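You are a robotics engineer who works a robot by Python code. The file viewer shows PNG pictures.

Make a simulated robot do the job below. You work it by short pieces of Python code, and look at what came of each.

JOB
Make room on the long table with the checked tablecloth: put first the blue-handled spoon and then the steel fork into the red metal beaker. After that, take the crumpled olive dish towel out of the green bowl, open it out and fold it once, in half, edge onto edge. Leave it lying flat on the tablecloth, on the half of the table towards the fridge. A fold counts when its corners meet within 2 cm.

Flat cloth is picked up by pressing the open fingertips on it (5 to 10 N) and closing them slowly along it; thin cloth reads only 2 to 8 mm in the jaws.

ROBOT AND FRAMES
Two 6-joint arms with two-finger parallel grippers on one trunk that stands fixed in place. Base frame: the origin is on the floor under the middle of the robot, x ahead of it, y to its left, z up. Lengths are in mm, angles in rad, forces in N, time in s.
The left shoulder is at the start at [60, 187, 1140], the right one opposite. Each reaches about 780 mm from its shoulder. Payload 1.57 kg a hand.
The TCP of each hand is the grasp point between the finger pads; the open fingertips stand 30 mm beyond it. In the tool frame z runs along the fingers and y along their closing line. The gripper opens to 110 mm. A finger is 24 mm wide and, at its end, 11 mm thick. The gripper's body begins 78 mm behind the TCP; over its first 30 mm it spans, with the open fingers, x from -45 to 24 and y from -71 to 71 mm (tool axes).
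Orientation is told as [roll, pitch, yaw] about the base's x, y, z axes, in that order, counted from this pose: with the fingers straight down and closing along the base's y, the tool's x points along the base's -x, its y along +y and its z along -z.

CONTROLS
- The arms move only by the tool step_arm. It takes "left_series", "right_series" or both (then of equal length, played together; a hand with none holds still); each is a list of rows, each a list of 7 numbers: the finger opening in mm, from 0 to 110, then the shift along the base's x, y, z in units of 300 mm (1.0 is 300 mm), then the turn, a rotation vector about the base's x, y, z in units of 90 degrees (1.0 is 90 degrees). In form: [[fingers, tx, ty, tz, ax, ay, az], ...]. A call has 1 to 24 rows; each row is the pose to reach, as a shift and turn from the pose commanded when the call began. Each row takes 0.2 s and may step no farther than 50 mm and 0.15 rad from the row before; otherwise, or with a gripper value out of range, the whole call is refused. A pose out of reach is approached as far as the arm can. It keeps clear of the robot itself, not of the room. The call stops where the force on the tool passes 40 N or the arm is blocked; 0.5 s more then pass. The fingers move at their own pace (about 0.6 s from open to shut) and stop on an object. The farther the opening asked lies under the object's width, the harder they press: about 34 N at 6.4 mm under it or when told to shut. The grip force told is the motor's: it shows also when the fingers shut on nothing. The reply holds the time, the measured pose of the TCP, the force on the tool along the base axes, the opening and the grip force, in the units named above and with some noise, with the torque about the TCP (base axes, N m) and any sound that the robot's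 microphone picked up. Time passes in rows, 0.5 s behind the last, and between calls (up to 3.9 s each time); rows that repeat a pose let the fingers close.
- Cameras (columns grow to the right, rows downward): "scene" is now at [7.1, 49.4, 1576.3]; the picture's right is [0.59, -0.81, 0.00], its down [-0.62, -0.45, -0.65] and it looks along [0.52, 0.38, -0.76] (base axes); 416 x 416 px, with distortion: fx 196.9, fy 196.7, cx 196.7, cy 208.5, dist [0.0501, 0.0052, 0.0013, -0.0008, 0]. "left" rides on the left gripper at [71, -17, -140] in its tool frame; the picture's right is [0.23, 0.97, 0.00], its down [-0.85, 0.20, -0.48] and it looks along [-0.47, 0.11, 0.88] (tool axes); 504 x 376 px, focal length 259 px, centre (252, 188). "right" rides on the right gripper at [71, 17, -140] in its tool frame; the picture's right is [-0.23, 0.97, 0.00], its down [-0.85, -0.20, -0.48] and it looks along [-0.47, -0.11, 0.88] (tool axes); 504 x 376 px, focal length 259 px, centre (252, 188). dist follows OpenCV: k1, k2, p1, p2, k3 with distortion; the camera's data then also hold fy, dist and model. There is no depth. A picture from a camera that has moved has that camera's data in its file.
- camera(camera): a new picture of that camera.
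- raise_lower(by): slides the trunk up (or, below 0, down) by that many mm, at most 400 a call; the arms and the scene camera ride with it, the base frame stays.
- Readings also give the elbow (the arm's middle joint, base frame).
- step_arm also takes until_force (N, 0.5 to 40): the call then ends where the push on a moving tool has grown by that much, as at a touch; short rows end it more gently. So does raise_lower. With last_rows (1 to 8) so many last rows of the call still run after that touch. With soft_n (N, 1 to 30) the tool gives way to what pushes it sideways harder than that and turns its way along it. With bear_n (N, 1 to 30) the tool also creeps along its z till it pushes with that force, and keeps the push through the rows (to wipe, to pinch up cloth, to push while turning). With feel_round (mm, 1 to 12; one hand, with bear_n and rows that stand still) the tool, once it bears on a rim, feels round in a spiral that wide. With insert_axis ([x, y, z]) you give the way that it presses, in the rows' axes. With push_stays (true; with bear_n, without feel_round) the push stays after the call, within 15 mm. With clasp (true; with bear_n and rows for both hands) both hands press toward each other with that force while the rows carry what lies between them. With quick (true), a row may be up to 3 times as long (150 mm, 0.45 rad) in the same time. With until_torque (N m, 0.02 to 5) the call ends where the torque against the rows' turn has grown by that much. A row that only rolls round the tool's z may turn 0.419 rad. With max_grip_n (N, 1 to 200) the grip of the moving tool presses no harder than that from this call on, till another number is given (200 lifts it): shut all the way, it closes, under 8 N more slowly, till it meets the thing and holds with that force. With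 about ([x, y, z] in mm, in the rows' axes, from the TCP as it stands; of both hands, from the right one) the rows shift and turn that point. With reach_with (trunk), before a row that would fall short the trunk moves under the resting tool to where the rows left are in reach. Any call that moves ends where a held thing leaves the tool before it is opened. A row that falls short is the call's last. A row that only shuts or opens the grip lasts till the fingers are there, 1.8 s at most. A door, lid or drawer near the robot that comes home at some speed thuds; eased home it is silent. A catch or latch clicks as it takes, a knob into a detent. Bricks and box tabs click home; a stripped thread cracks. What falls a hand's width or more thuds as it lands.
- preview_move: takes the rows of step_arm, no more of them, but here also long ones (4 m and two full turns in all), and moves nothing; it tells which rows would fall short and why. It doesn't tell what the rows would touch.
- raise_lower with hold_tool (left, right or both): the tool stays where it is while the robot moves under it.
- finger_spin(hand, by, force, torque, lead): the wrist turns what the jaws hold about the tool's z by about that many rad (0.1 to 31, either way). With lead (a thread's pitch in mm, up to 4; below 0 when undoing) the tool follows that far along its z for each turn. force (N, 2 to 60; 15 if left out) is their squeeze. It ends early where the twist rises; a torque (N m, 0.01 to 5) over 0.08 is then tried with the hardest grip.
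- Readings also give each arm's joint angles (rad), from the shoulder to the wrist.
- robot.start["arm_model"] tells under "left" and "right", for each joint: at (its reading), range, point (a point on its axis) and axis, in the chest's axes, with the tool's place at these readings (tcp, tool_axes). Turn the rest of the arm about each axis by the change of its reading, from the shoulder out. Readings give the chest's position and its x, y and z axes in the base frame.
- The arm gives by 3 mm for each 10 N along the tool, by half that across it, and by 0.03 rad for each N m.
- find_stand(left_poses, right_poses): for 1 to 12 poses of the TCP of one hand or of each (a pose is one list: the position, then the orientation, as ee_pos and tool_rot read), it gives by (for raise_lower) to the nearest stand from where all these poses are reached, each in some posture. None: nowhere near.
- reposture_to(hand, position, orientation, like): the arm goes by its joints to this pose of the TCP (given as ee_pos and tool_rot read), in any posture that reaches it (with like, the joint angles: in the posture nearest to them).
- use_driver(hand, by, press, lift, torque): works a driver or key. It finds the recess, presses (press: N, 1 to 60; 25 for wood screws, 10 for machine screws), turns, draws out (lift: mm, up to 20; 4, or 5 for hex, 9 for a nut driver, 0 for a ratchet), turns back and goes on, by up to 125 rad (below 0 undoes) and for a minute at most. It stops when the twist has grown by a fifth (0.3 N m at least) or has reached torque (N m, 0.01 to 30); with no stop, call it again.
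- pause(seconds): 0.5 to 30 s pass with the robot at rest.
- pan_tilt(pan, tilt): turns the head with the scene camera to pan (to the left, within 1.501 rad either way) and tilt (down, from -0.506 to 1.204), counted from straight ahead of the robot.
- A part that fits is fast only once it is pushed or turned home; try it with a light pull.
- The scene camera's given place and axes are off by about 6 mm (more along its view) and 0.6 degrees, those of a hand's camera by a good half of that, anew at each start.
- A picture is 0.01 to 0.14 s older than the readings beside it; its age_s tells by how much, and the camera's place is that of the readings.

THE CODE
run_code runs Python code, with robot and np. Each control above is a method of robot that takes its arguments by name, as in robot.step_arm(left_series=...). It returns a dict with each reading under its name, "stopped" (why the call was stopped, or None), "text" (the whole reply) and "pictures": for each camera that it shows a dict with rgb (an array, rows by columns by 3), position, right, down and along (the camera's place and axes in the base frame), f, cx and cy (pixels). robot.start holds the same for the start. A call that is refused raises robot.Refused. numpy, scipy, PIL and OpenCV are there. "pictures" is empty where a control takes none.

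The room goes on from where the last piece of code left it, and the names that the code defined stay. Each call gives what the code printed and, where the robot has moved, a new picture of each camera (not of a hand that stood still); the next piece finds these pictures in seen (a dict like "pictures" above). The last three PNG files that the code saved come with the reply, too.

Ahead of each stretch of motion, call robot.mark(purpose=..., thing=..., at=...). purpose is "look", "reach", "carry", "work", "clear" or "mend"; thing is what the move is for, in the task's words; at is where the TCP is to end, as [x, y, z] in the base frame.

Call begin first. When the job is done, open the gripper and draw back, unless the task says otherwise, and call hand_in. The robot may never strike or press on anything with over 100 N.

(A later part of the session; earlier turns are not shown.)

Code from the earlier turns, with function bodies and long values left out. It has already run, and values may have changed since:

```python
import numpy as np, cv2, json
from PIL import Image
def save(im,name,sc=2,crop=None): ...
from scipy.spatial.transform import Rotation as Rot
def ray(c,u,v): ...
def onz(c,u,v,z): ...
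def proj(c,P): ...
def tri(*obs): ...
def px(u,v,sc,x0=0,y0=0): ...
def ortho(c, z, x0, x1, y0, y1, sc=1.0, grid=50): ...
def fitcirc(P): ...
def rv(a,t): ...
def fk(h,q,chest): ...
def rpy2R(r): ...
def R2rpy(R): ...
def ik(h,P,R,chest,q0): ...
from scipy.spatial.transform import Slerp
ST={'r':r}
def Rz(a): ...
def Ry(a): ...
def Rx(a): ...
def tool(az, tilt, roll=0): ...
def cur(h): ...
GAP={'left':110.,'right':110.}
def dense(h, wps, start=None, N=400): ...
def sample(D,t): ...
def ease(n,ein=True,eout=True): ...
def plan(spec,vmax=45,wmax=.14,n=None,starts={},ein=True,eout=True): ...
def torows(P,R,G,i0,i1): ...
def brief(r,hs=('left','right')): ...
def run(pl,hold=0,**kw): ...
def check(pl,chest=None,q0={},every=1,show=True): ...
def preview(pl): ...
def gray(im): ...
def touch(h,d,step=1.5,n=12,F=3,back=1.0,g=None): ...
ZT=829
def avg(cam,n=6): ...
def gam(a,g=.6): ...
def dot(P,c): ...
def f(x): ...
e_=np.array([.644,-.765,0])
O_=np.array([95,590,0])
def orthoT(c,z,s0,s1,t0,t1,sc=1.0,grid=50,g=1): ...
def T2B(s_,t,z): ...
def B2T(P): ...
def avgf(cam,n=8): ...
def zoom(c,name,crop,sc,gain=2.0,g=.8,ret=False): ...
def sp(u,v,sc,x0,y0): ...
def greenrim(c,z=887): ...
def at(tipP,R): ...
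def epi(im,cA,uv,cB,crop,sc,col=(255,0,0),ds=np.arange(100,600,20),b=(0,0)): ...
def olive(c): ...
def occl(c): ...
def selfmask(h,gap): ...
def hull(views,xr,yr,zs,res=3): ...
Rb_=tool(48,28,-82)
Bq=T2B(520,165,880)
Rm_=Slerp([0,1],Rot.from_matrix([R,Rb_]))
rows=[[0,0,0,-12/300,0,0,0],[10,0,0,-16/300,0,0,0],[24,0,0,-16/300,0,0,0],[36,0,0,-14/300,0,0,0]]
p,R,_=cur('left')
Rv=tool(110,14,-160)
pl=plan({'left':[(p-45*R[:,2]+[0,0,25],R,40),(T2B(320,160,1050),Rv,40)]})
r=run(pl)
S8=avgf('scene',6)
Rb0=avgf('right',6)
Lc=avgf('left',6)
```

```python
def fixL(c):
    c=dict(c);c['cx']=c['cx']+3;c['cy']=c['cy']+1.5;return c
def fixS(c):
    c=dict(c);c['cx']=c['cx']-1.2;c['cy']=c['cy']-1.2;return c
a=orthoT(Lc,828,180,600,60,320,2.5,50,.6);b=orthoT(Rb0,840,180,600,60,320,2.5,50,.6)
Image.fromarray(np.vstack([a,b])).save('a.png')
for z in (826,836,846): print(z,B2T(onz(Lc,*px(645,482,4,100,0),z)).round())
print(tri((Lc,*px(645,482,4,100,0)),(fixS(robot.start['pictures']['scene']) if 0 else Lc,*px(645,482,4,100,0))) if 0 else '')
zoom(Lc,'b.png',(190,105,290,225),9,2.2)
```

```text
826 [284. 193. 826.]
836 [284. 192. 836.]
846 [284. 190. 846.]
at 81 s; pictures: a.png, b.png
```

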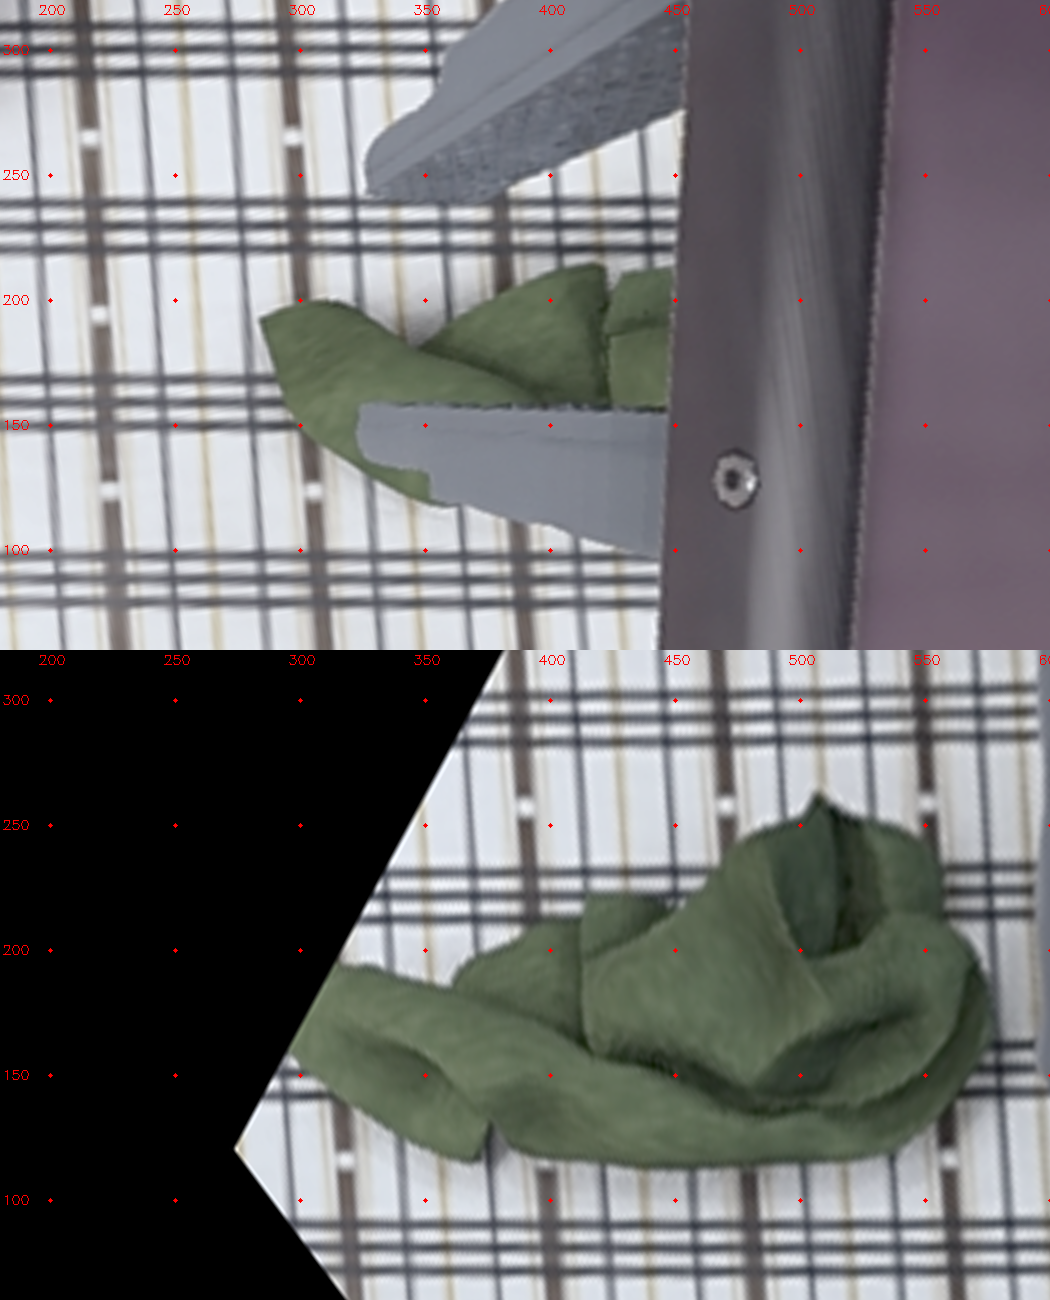

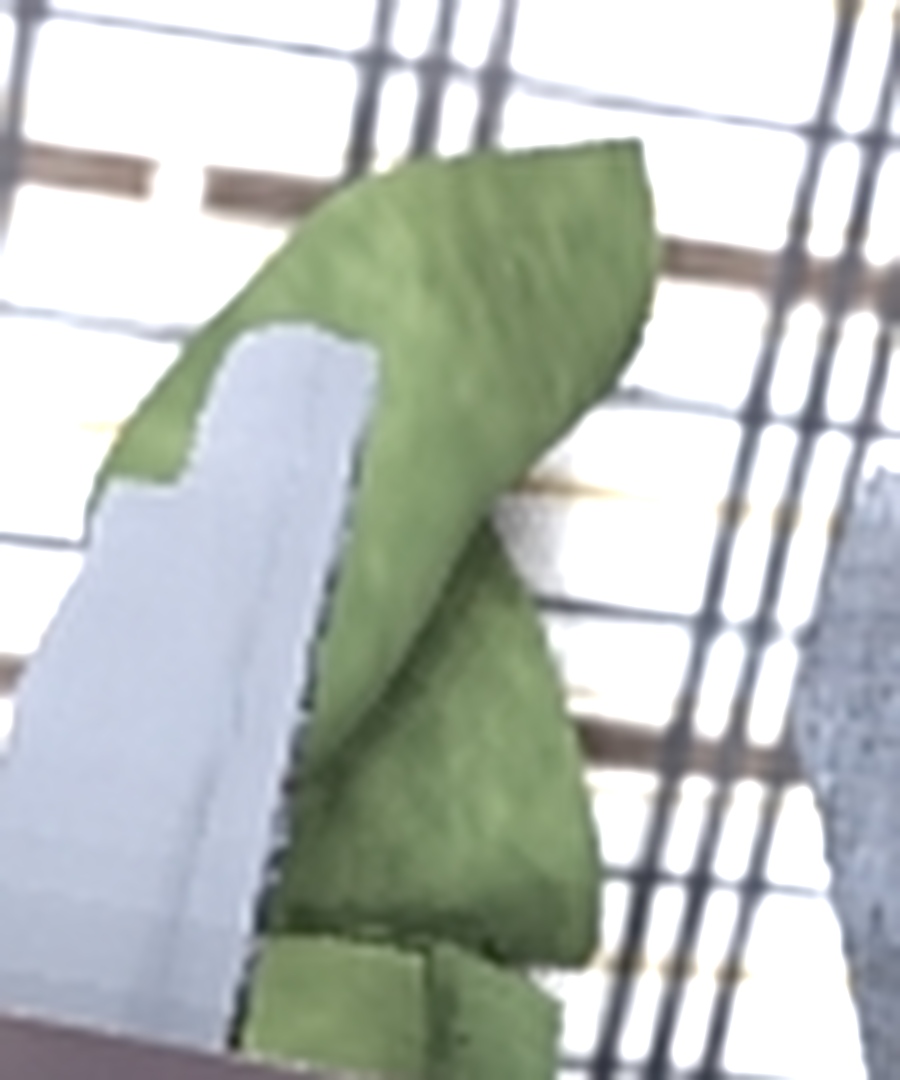

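```python
def azv(a): return np.array([np.cos(np.radians(a)),np.sin(np.radians(a)),0])
AZS=np.degrees(np.arctan2(e_[1],e_[0]));print(AZS)
C1=onz(fixL(Lc),*px(645,482,4,100,0),828);print(C1,B2T(C1))
bis=AZS-26
Rp=tool(0,0,bis);G=C1+16*azv(bis);G[2]=ZT+30+12
print(Rp[:,0].round(2),azv(bis).round(2))
pl=plan({'left':[(G+[0,0,35],Rp,46),(G,None,None)]},vmax=35);check(pl,every=20)
robot.mark(purpose='reach',thing='corner of the olive dish towel',at=list(G-[0,0,12]))
r=run(pl)
Ld=avgf('left',4);zoom(Ld,'a.png',(130,40,380,250),5,2.0)
Image.fromarray(orthoT(fixL(Ld),830,240,400,110,260,6,10,.6)).save('b.png');print(B2T(cur('left')[0]))
```

```text
-49.90831919866764
[421.1336194  494.89229204 828.        ] [282.78744748 188.24285491 828.        ]
[-0.24  0.97  0.  ] [ 0.24 -0.97  0.  ]
left 0 [ 422.  449. 1051.] [ 0.49  0.61  1.37 -0.26  1.15 -1.26] err 0.0 elb [ 229.  279. 1355.] wr [ 443.  394. 1287.]
left 8 [425. 479. 871.] [ 0.67  1.02  1.31  0.    0.82 -2.  ] err 0.0 elb [ 264.  351. 1262.] wr [ 425.  479. 1114.]
t 83.0 stopped: None
  left [424.3, 479.9, 870.5] [0.005, -0.001, -1.319] F [0.1, -0.4, 1.2] gap 45.5 grip 0.1 q [0.677, 1.009, 0.0, 1.321, 0.003, 0.806, -1.998]
   left joints allow a turn about the tool's z of: [0.873, -4.887] | chest position: [1.7, 2.4, 1139.6]
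[296.2957 181.0101 870.5   ]
at 83 s; pictures: scene, left, a.png, b.png
```

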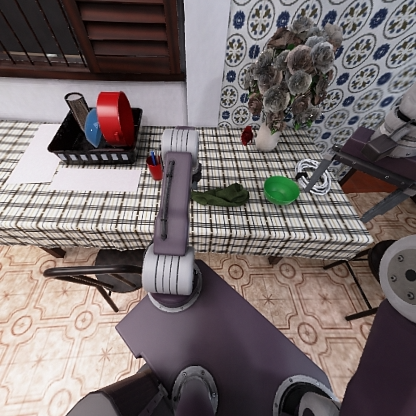

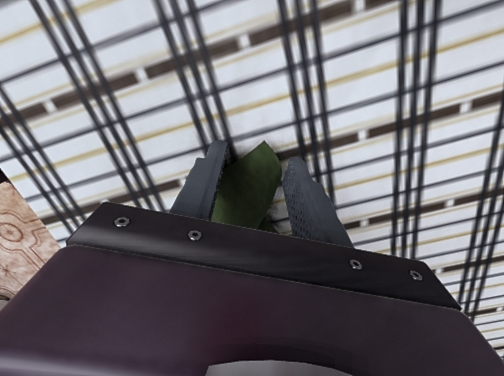

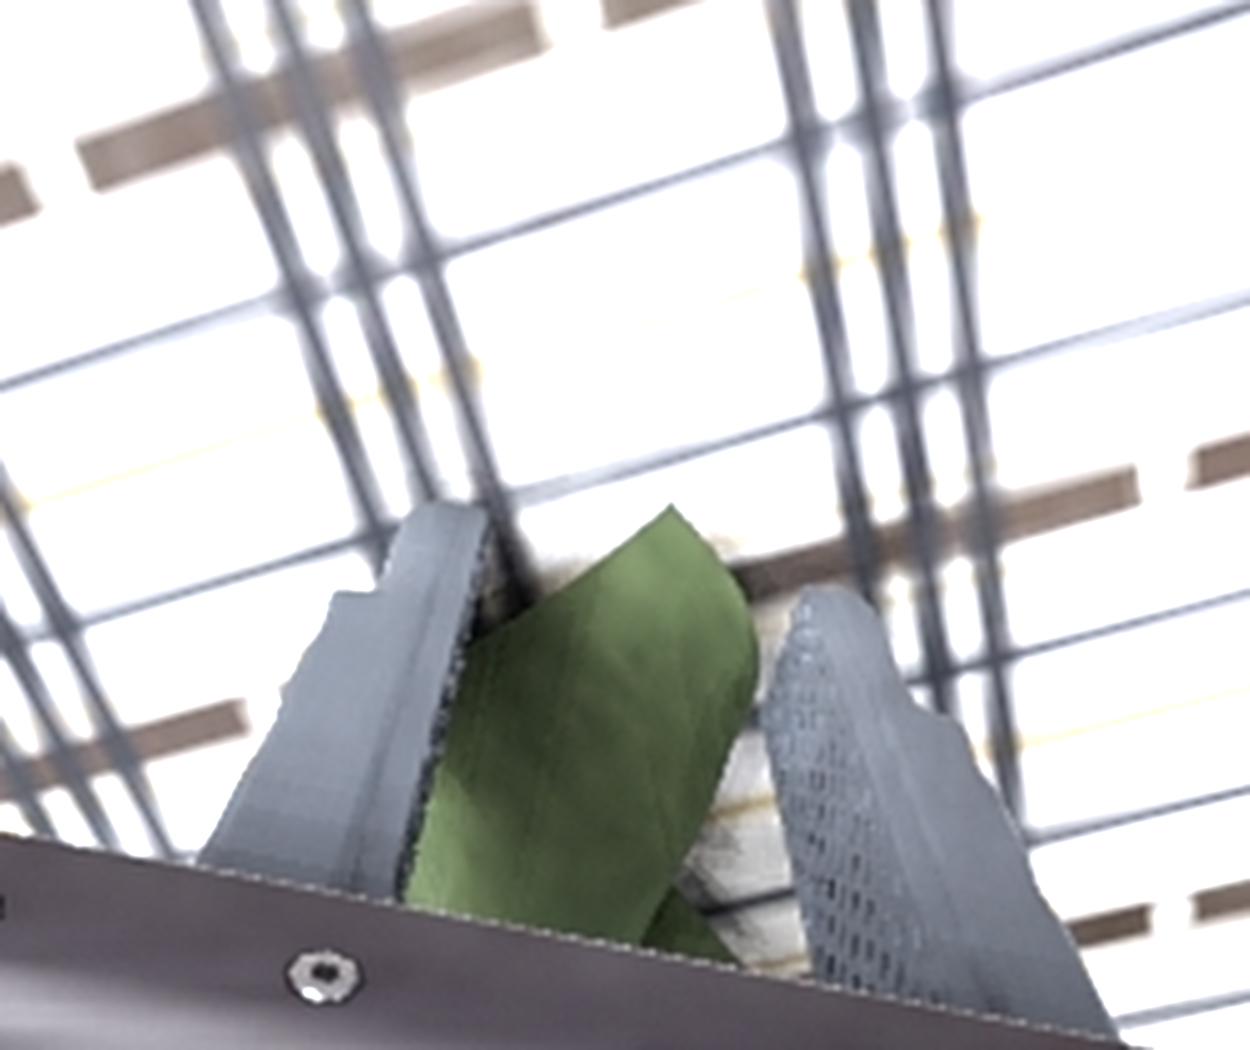

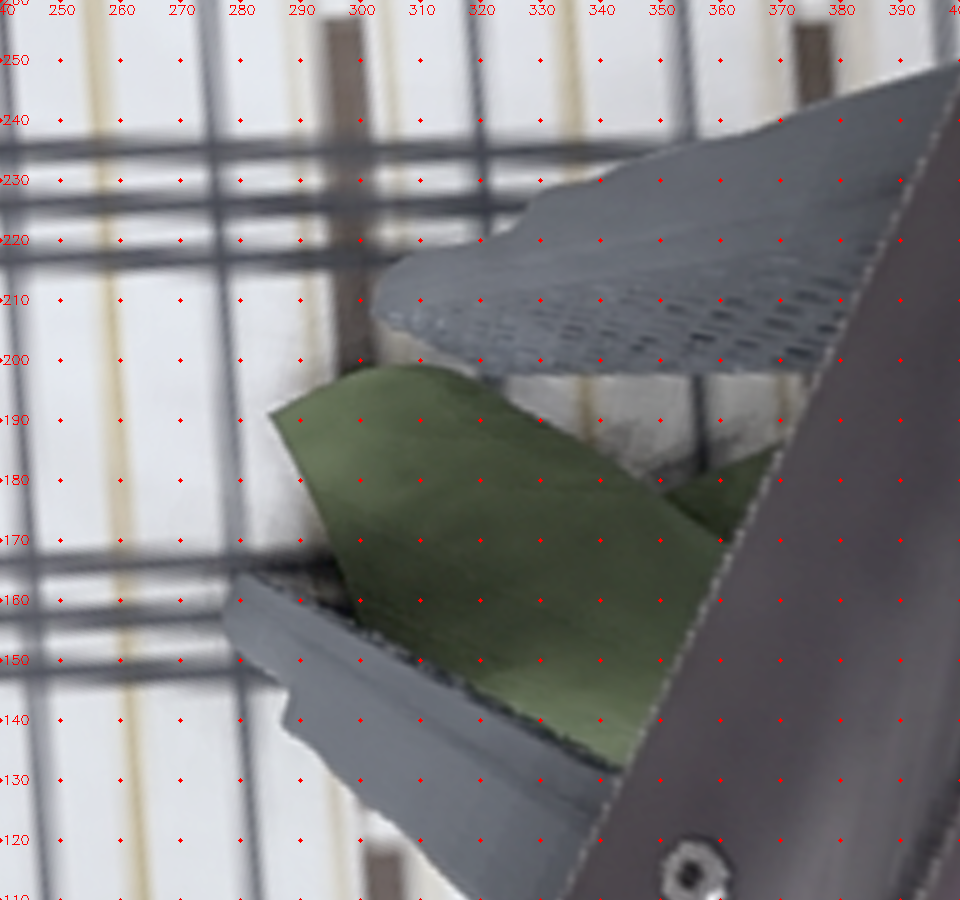

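```python
d=3*azv(bis)
r=robot.step_arm(left_series=[[46,*((d*.6+[0,0,-6])/300),0,0,0],[46,*((d+[0,0,-10])/300),0,0,0]]);ST['r']=r;brief(r,['left'])
rows=[[g,0,0,0,0,0,0] for g in (46,46,46,40,34,28,22,16,10,4,0,0)]
r=robot.step_arm(left_series=rows,bear_n=6);ST['r']=r;GAP['left']=0;brief(r,['left'])
Ld=avgf('left',4);zoom(Ld,'a.png',(130,40,380,250),5,2.0)
```

```text
t 83.7 stopped: None
  left [424.9, 476.7, 859.3] [0.005, -0.001, -1.319] F [-0.5, 0.2, 0.7] gap 45.5 grip 0.1 q [0.67, 1.03, 0.0, 1.325, 0.003, 0.78, -1.991]
   left joints allow a turn about the tool's z of: [0.873, -4.887] | chest position: [1.9, 2.5, 1139.6]
t 92.0 stopped: None
  left [425.1, 476.7, 859.1] [0.0, -0.001, -1.32] F [-0.5, -0.9, 4.4] gap 3.3 grip 7.6 q [0.67, 1.04, 0.0, 1.307, 0.0, 0.794, -1.99]
   left joints allow a turn about the tool's z of: [0.873, -4.887] | chest position: [1.2, 1.7, 1139.6]
at 92 s; pictures: scene, left, a.png
```

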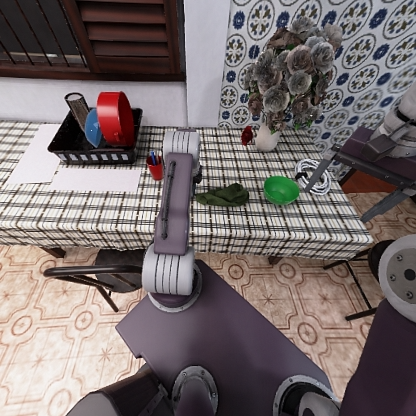

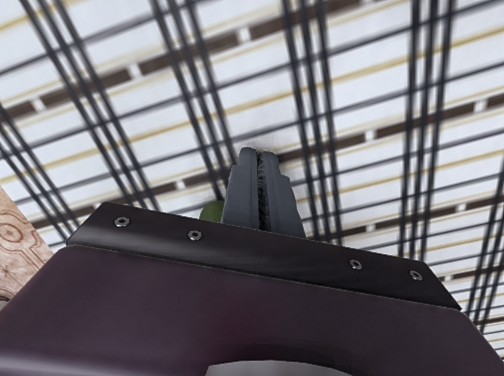

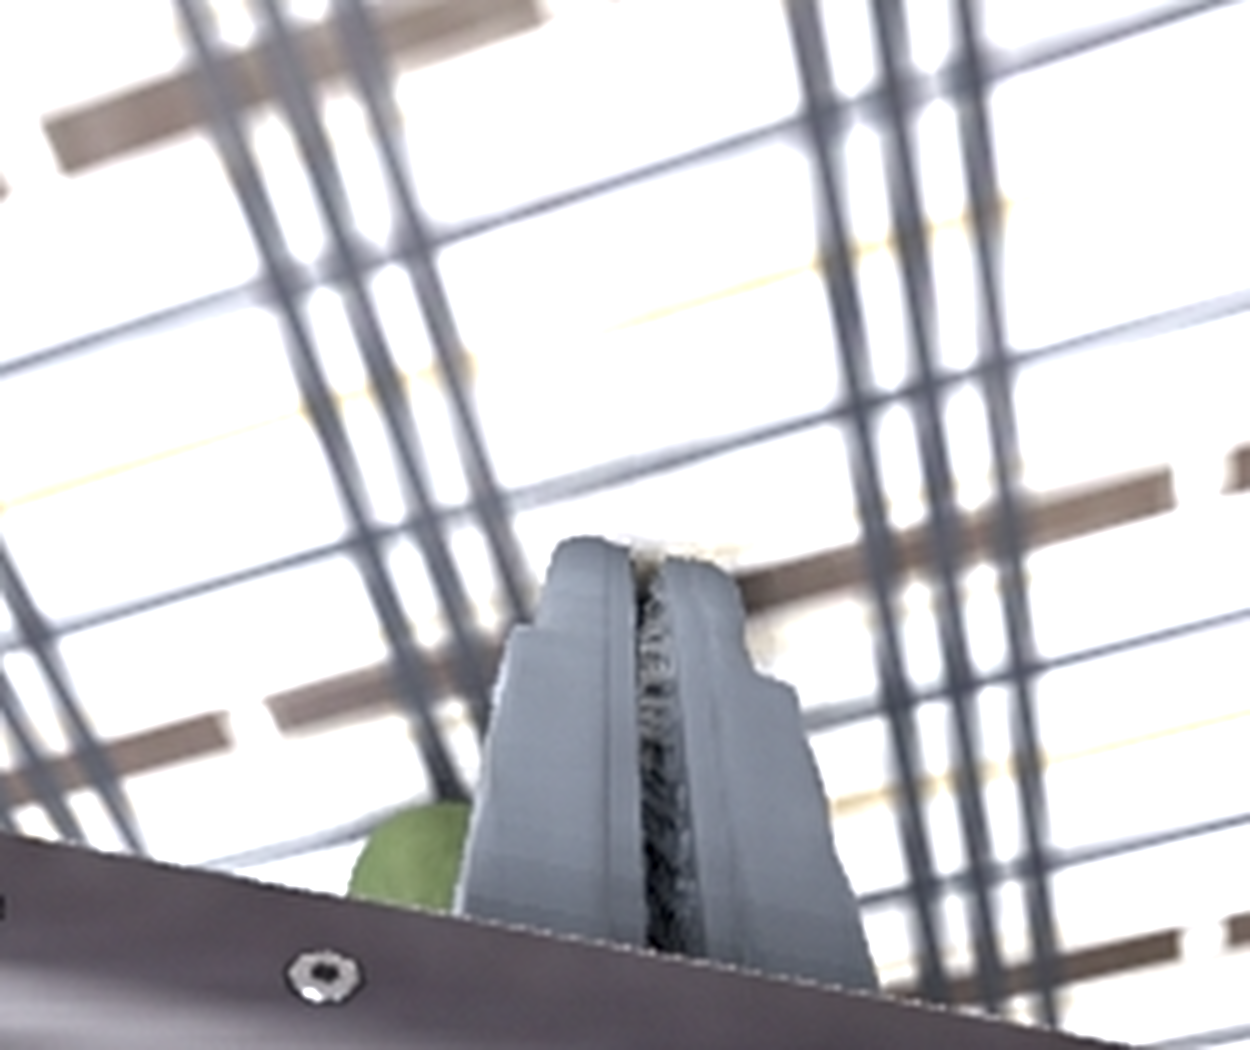

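```python
Rb1=avgf('right',6);S9=avgf('scene',6)
a=orthoT(Rb0,840,260,600,80,300,3,50,.6);b=orthoT(Rb1,840,260,600,80,300,3,50,.6)
Image.fromarray(np.vstack([a,b])).save('a.png')
zoom(S9,'b.png',(175,165,260,220),12,1.6)
Ld=avgf('left',8);zoom(Ld,'c.png',(190,130,320,245),9,3.0)
print(r['text'])
```

```text
time: 92.0
left_ee_pos: [425.1, 476.7, 859.1]
left_tool_rot: [0.0, -0.001, -1.32]
left_wrist_force: [-0.5, -0.9, 4.4]
left_mean force: [-0.12, -0.21, 6.17]
left_torque: [0.0, 0.01, -0.01]
left_finger_gap: 3.3
left_finger_force: 7.6
left_joint angles: [0.67, 1.04, 0.0, 1.307, 0.0, 0.794, -1.99]
left_elbow: [266.8, 352.9, 1255.0]
right_ee_pos: [406.8, 4.9, 1246.0]
right_tool_rot: [-0.002, 0.003, 0.0]
right_wrist_force: [-0.5, 0.2, 0.4]
right_mean force: [0.07, 0.0, 0.03]
right_torque: [0.0, 0.03, 0.02]
right_finger_gap: 110.1
right_finger_force: 0.1
right_joint angles: [-0.506, 0.524, 0.0, 0.686, 0.0, 1.934, 0.506]
right_elbow: [211.2, -102.9, 1369.7]
left joints allow a turn about the tool's z of: [0.873, -4.887]
trunk travel left (down, up): [-668.0, 322.0]
chest position: [1.2, 1.7, 1139.6]
chest axes: [[1.0, 0.0, -0.0009], [0.0, 1.0, -0.0008], [0.0009, 0.0008, 1.0]]
head pan, tilt: [0.752, 0.951]
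at 92 s; pictures: a.png, b.png, c.png
```

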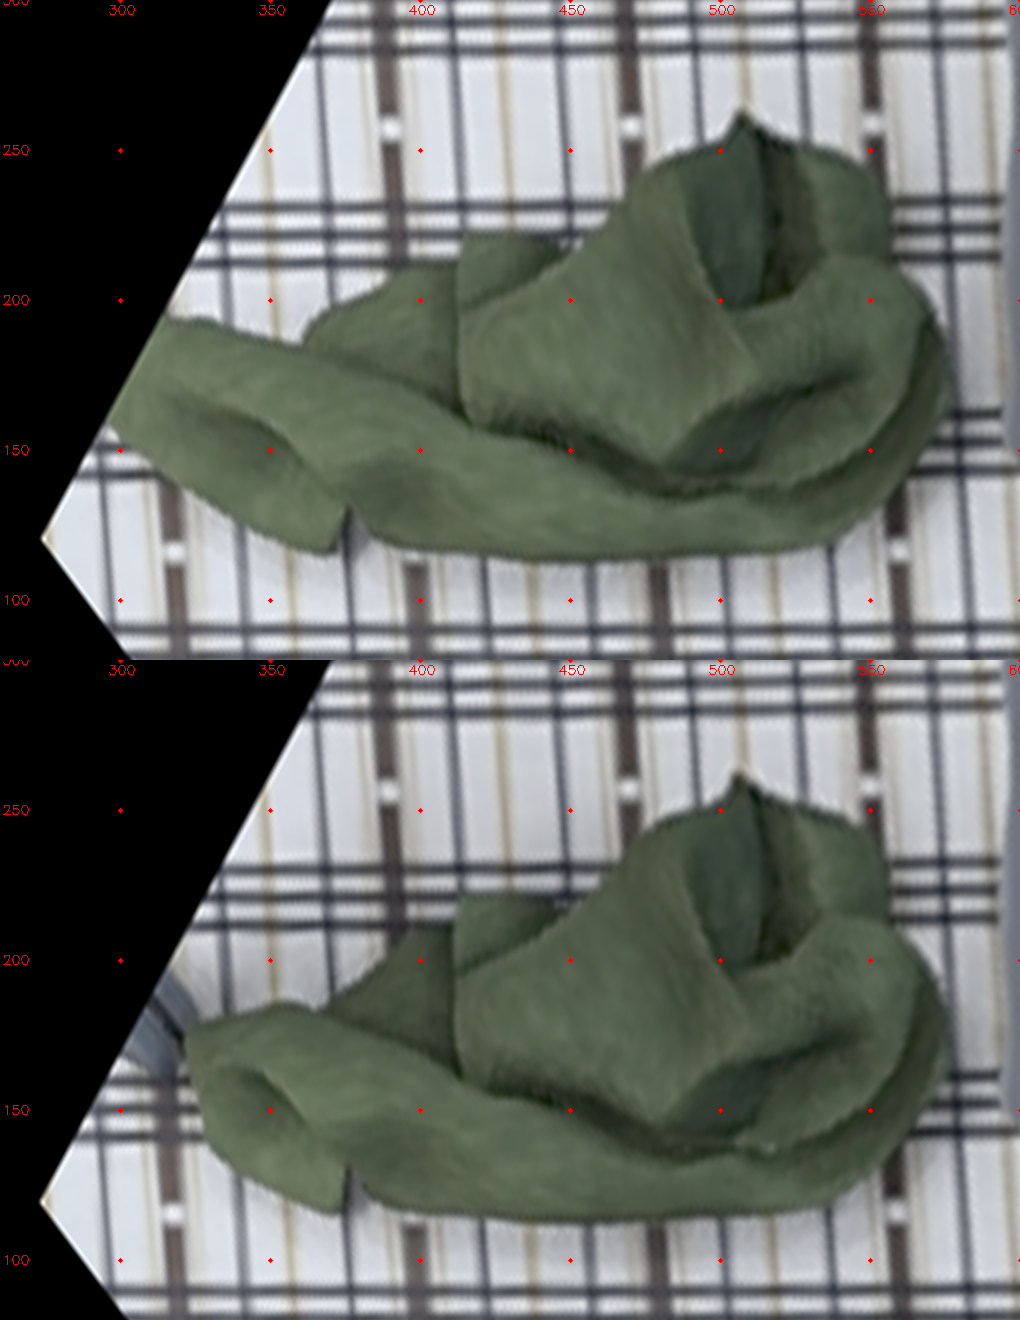

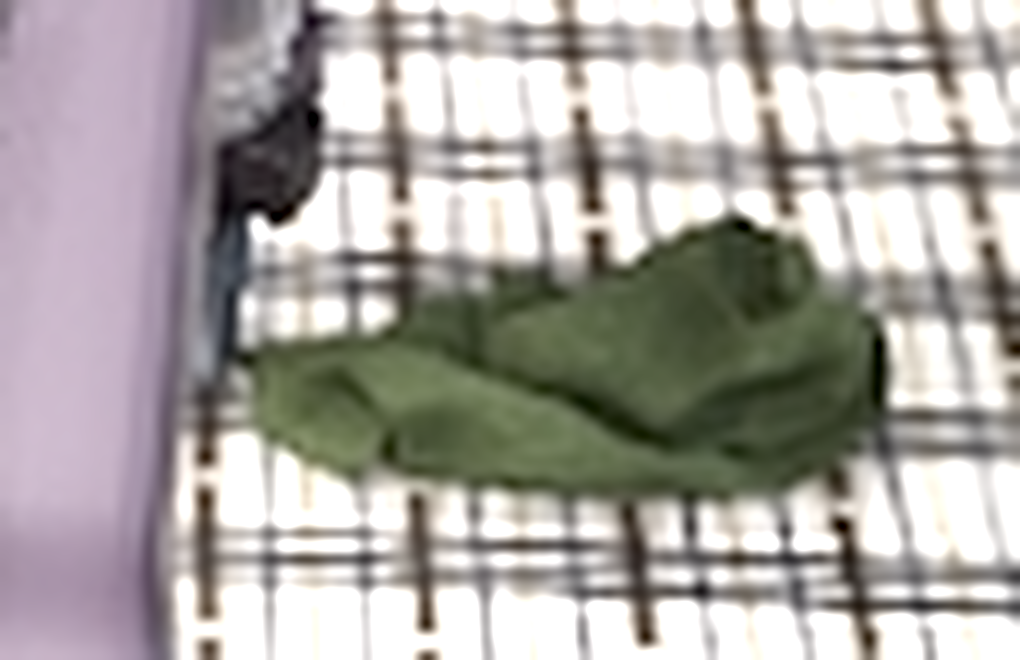

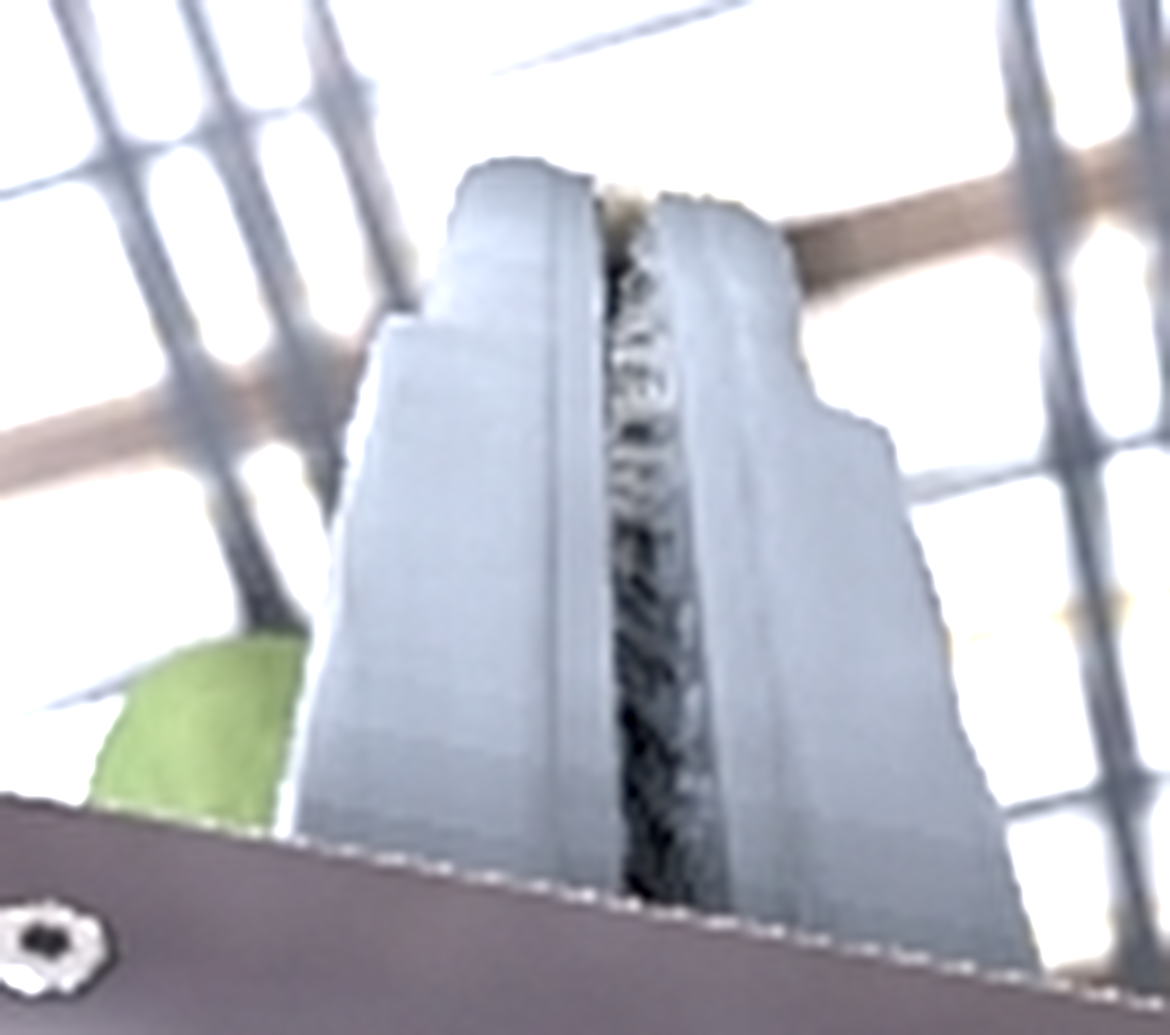

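```python
robot.mark(purpose='mend',thing='corner of the olive dish towel',at=list(cur('left')[0]+35*azv(bis)))
p,R,_=cur('left')
r=run(plan({'left':[(p+[0,0,22],None,14),(p+28*azv(bis)+[0,0,48],None,44)]},vmax=20))
Ld=avgf('left',6);zoom(Ld,'a.png',(130,40,380,250),5,2.0)
Image.fromarray(orthoT(fixL(Ld),835,270,430,100,250,6,10,.6)).save('b.png');print(B2T(cur('left')[0]))
Rb1=avgf('right',6);Image.fromarray(orthoT(Rb1,835,270,430,100,250,6,10,.6)).save('c.png')
```

```text
t 93.4 stopped: None
  left [433.7, 450.6, 906.4] [0.006, 0.004, -1.318] F [0.4, 0.9, 1.1] gap 43.8 grip 0.0 q [0.614, 0.89, 0.0, 1.412, -0.003, 0.831, -1.93]
   left joints allow a turn about the tool's z of: [1.047, -4.887] | chest position: [1.7, 2.1, 1139.6]
[324.7638 169.3319 906.4   ]
at 93 s; pictures: scene, left, a.png, b.png, c.png
```

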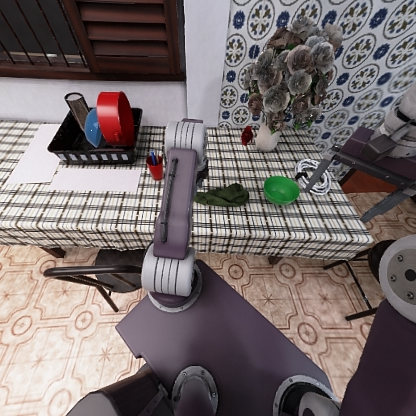

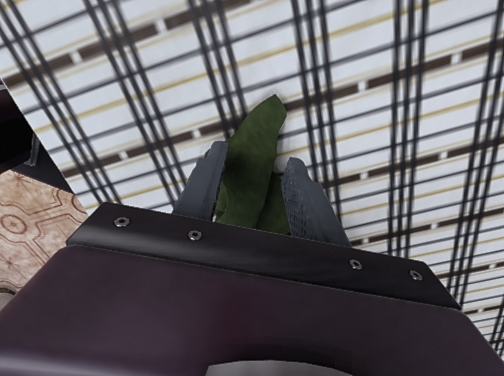

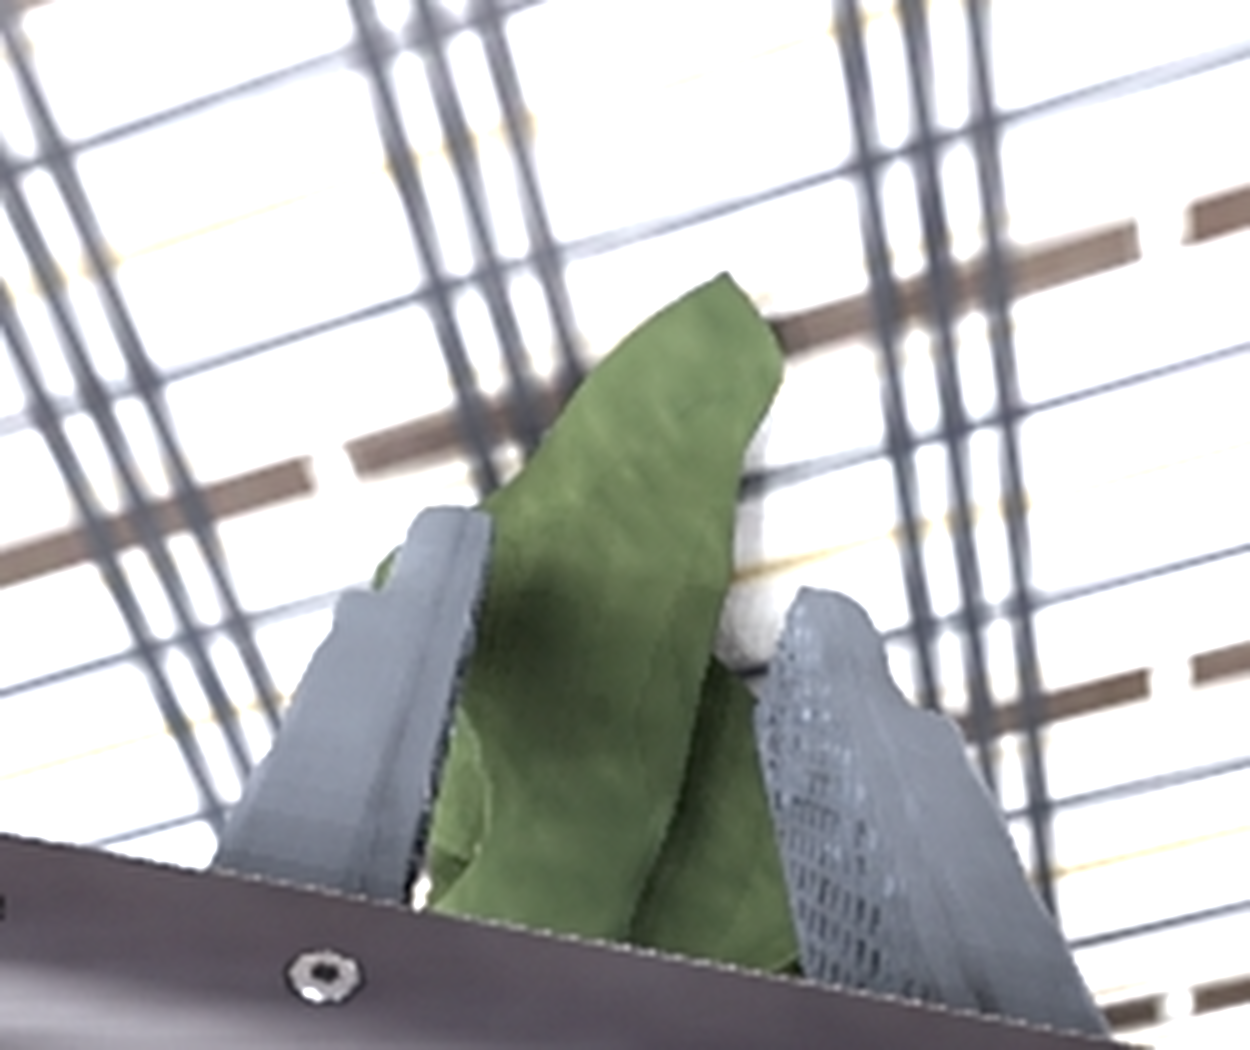

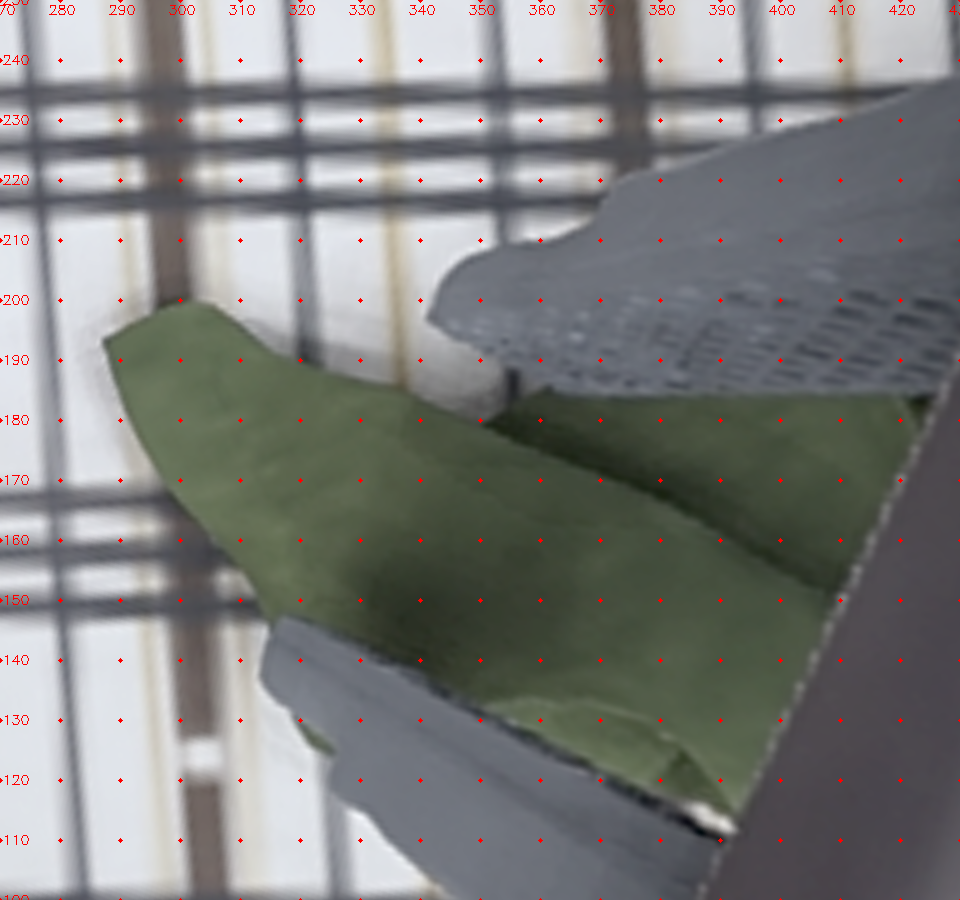

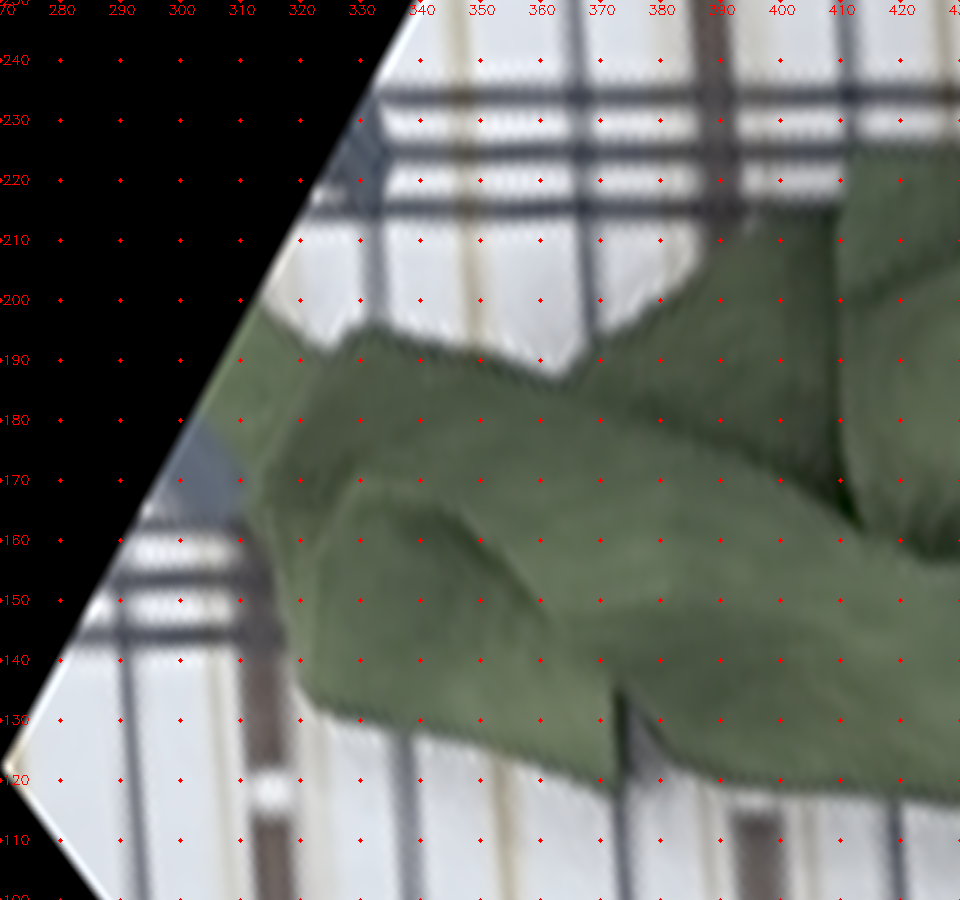

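```python
bis=AZS-36
Rp=tool(0,0,bis+90);G=T2B(288,193,0)+26*azv(bis);G[2]=ZT+30+7
p,R,_=cur('left')
pl=plan({'left':[(G+[0,0,26],Rp,38),(G,None,None)]},vmax=20,wmax=.145);check(pl,every=20)
robot.mark(purpose='reach',thing='corner of the olive dish towel',at=list(G-[0,0,6]))
r=run(pl)
Ld=avgf('left',4);zoom(Ld,'a.png',(130,40,380,250),5,2.0)
Image.fromarray(orthoT(fixL(Ld),835,250,400,110,260,6,10,.6)).save('b.png');print(B2T(cur('left')[0]))
```

```text
left 0 [434. 451. 906.] [ 0.61  0.9   1.4  -0.    0.84 -1.93] err 0.0 elb [ 261.  329. 1291.] wr [ 433.  449. 1149.]
left 13 [430. 468. 866.] [ 0.65  1.02  1.33  0.    0.79 -0.58] err 0.0 elb [ 268.  346. 1261.] wr [ 430.  468. 1109.]
t 96.6 stopped: None
  left [430.3, 468.4, 865.1] [-0.005, 0.003, 0.07] F [0.7, 0.6, -0.4] gap 38.5 grip 0.1 q [0.648, 1.014, 0.0, 1.33, 0.0, 0.801, -0.578]
   left joints allow a turn about the tool's z of: [2.443, -3.491] | chest position: [1.8, 2.3, 1139.6]
[308.9572 178.1941 865.1   ]
at 97 s; pictures: scene, left, a.png, b.png
```

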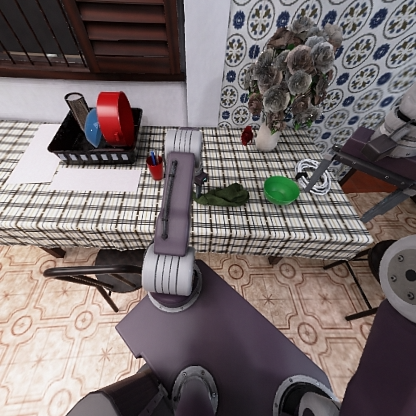

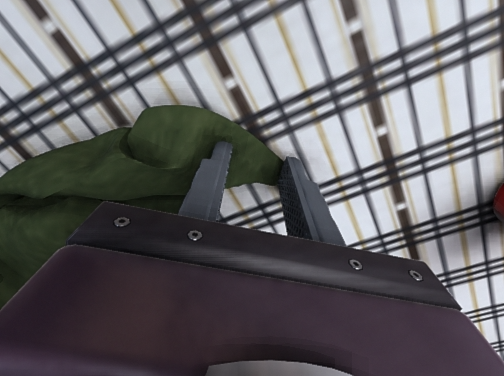

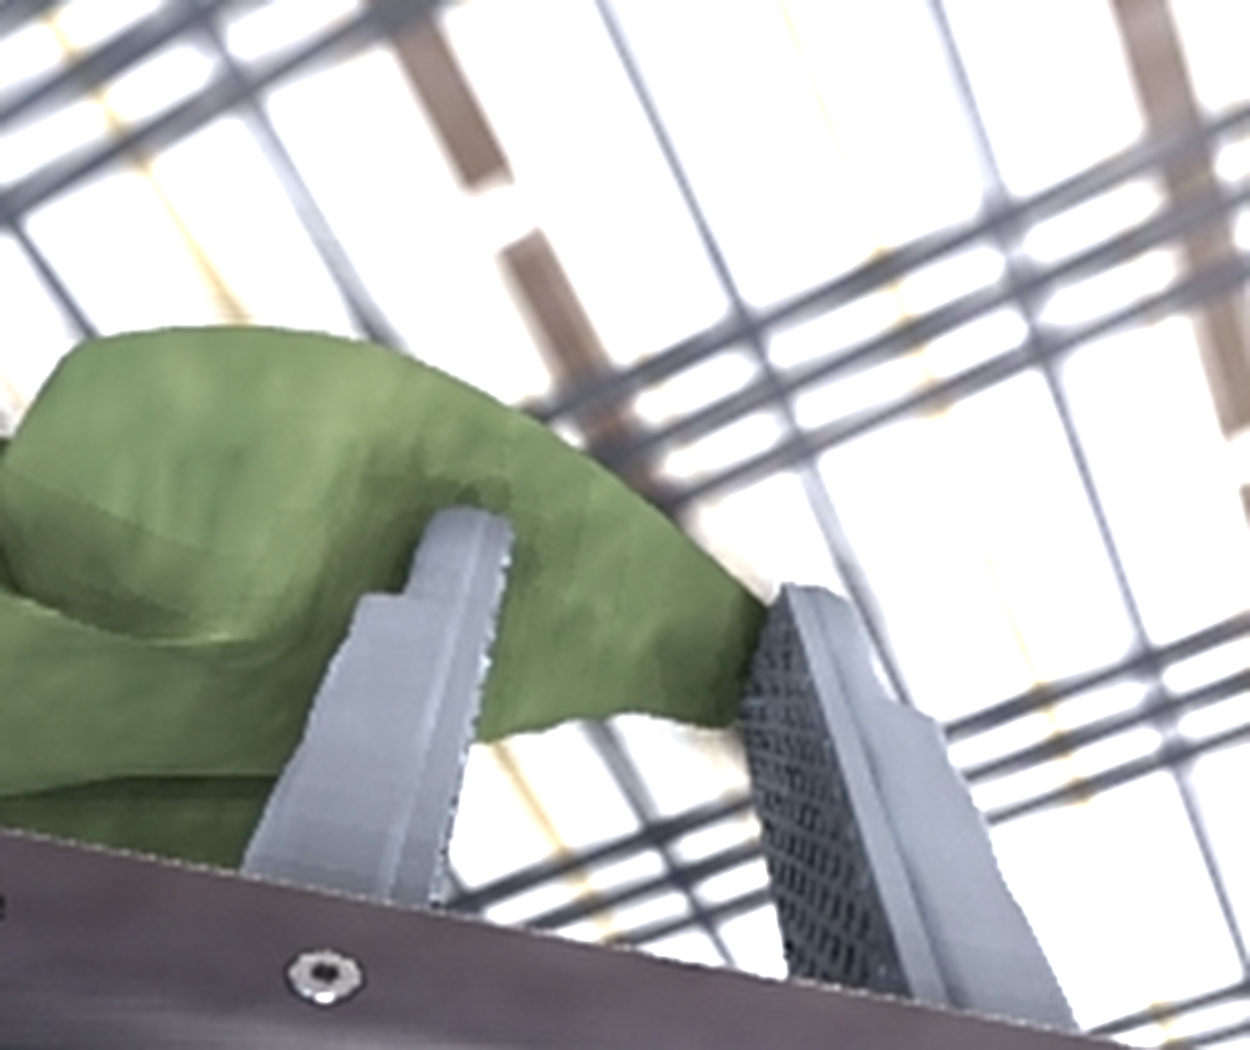

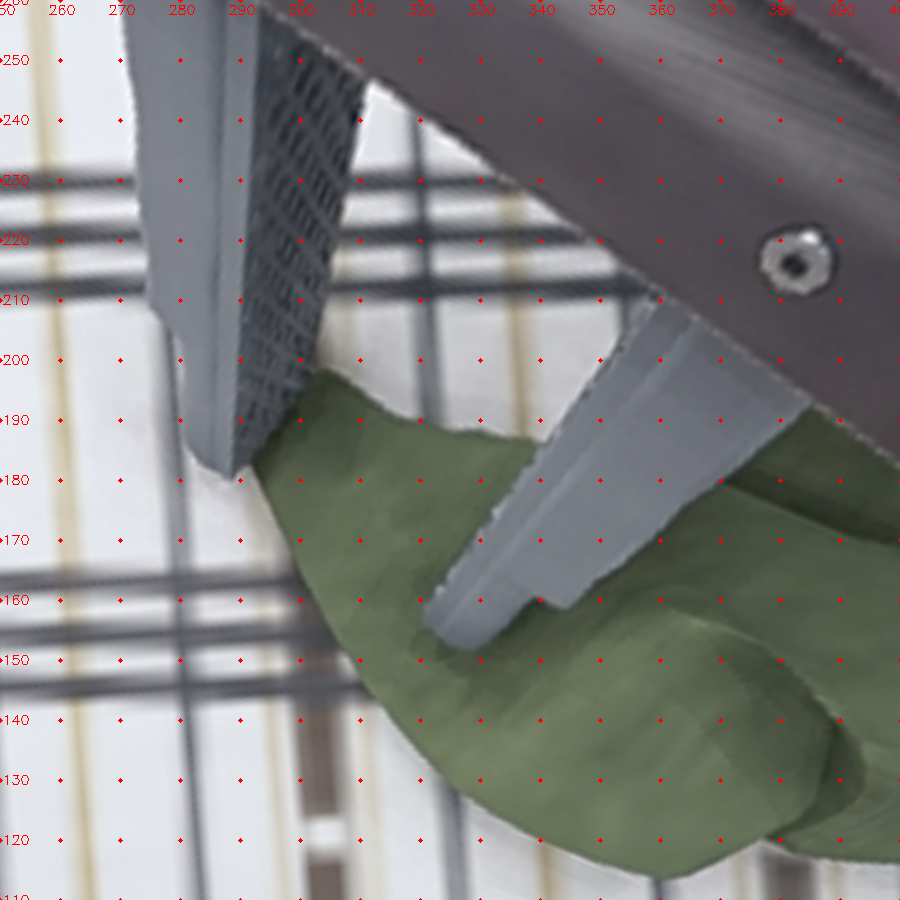

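```python
rows=[[38,0,0,-3/300,0,0,0],[38,0,0,-5/300,0,0,0],[38,0,0,-5/300,0,0,0]]+[[g,0,0,-5/300,0,0,0] for g in (30,22,14,6,0,0)]
r=robot.step_arm(left_series=rows,bear_n=6);ST['r']=r;GAP['left']=0;brief(r,['left'])
Ld=avgf('left',4);zoom(Ld,'a.png',(130,40,380,250),5,2.0)
```

```text
t 99.6 stopped: None
  left [429.7, 466.9, 862.7] [-0.008, -0.003, 0.071] F [-0.7, -0.6, 5.6] gap 0.0 grip 26.4 q [0.651, 1.026, 0.0, 1.325, 0.012, 0.792, -0.588]
   left joints allow a turn about the tool's z of: [2.443, -3.491] | chest position: [1.2, 1.7, 1139.6]
at 100 s; pictures: scene, left, a.png
```

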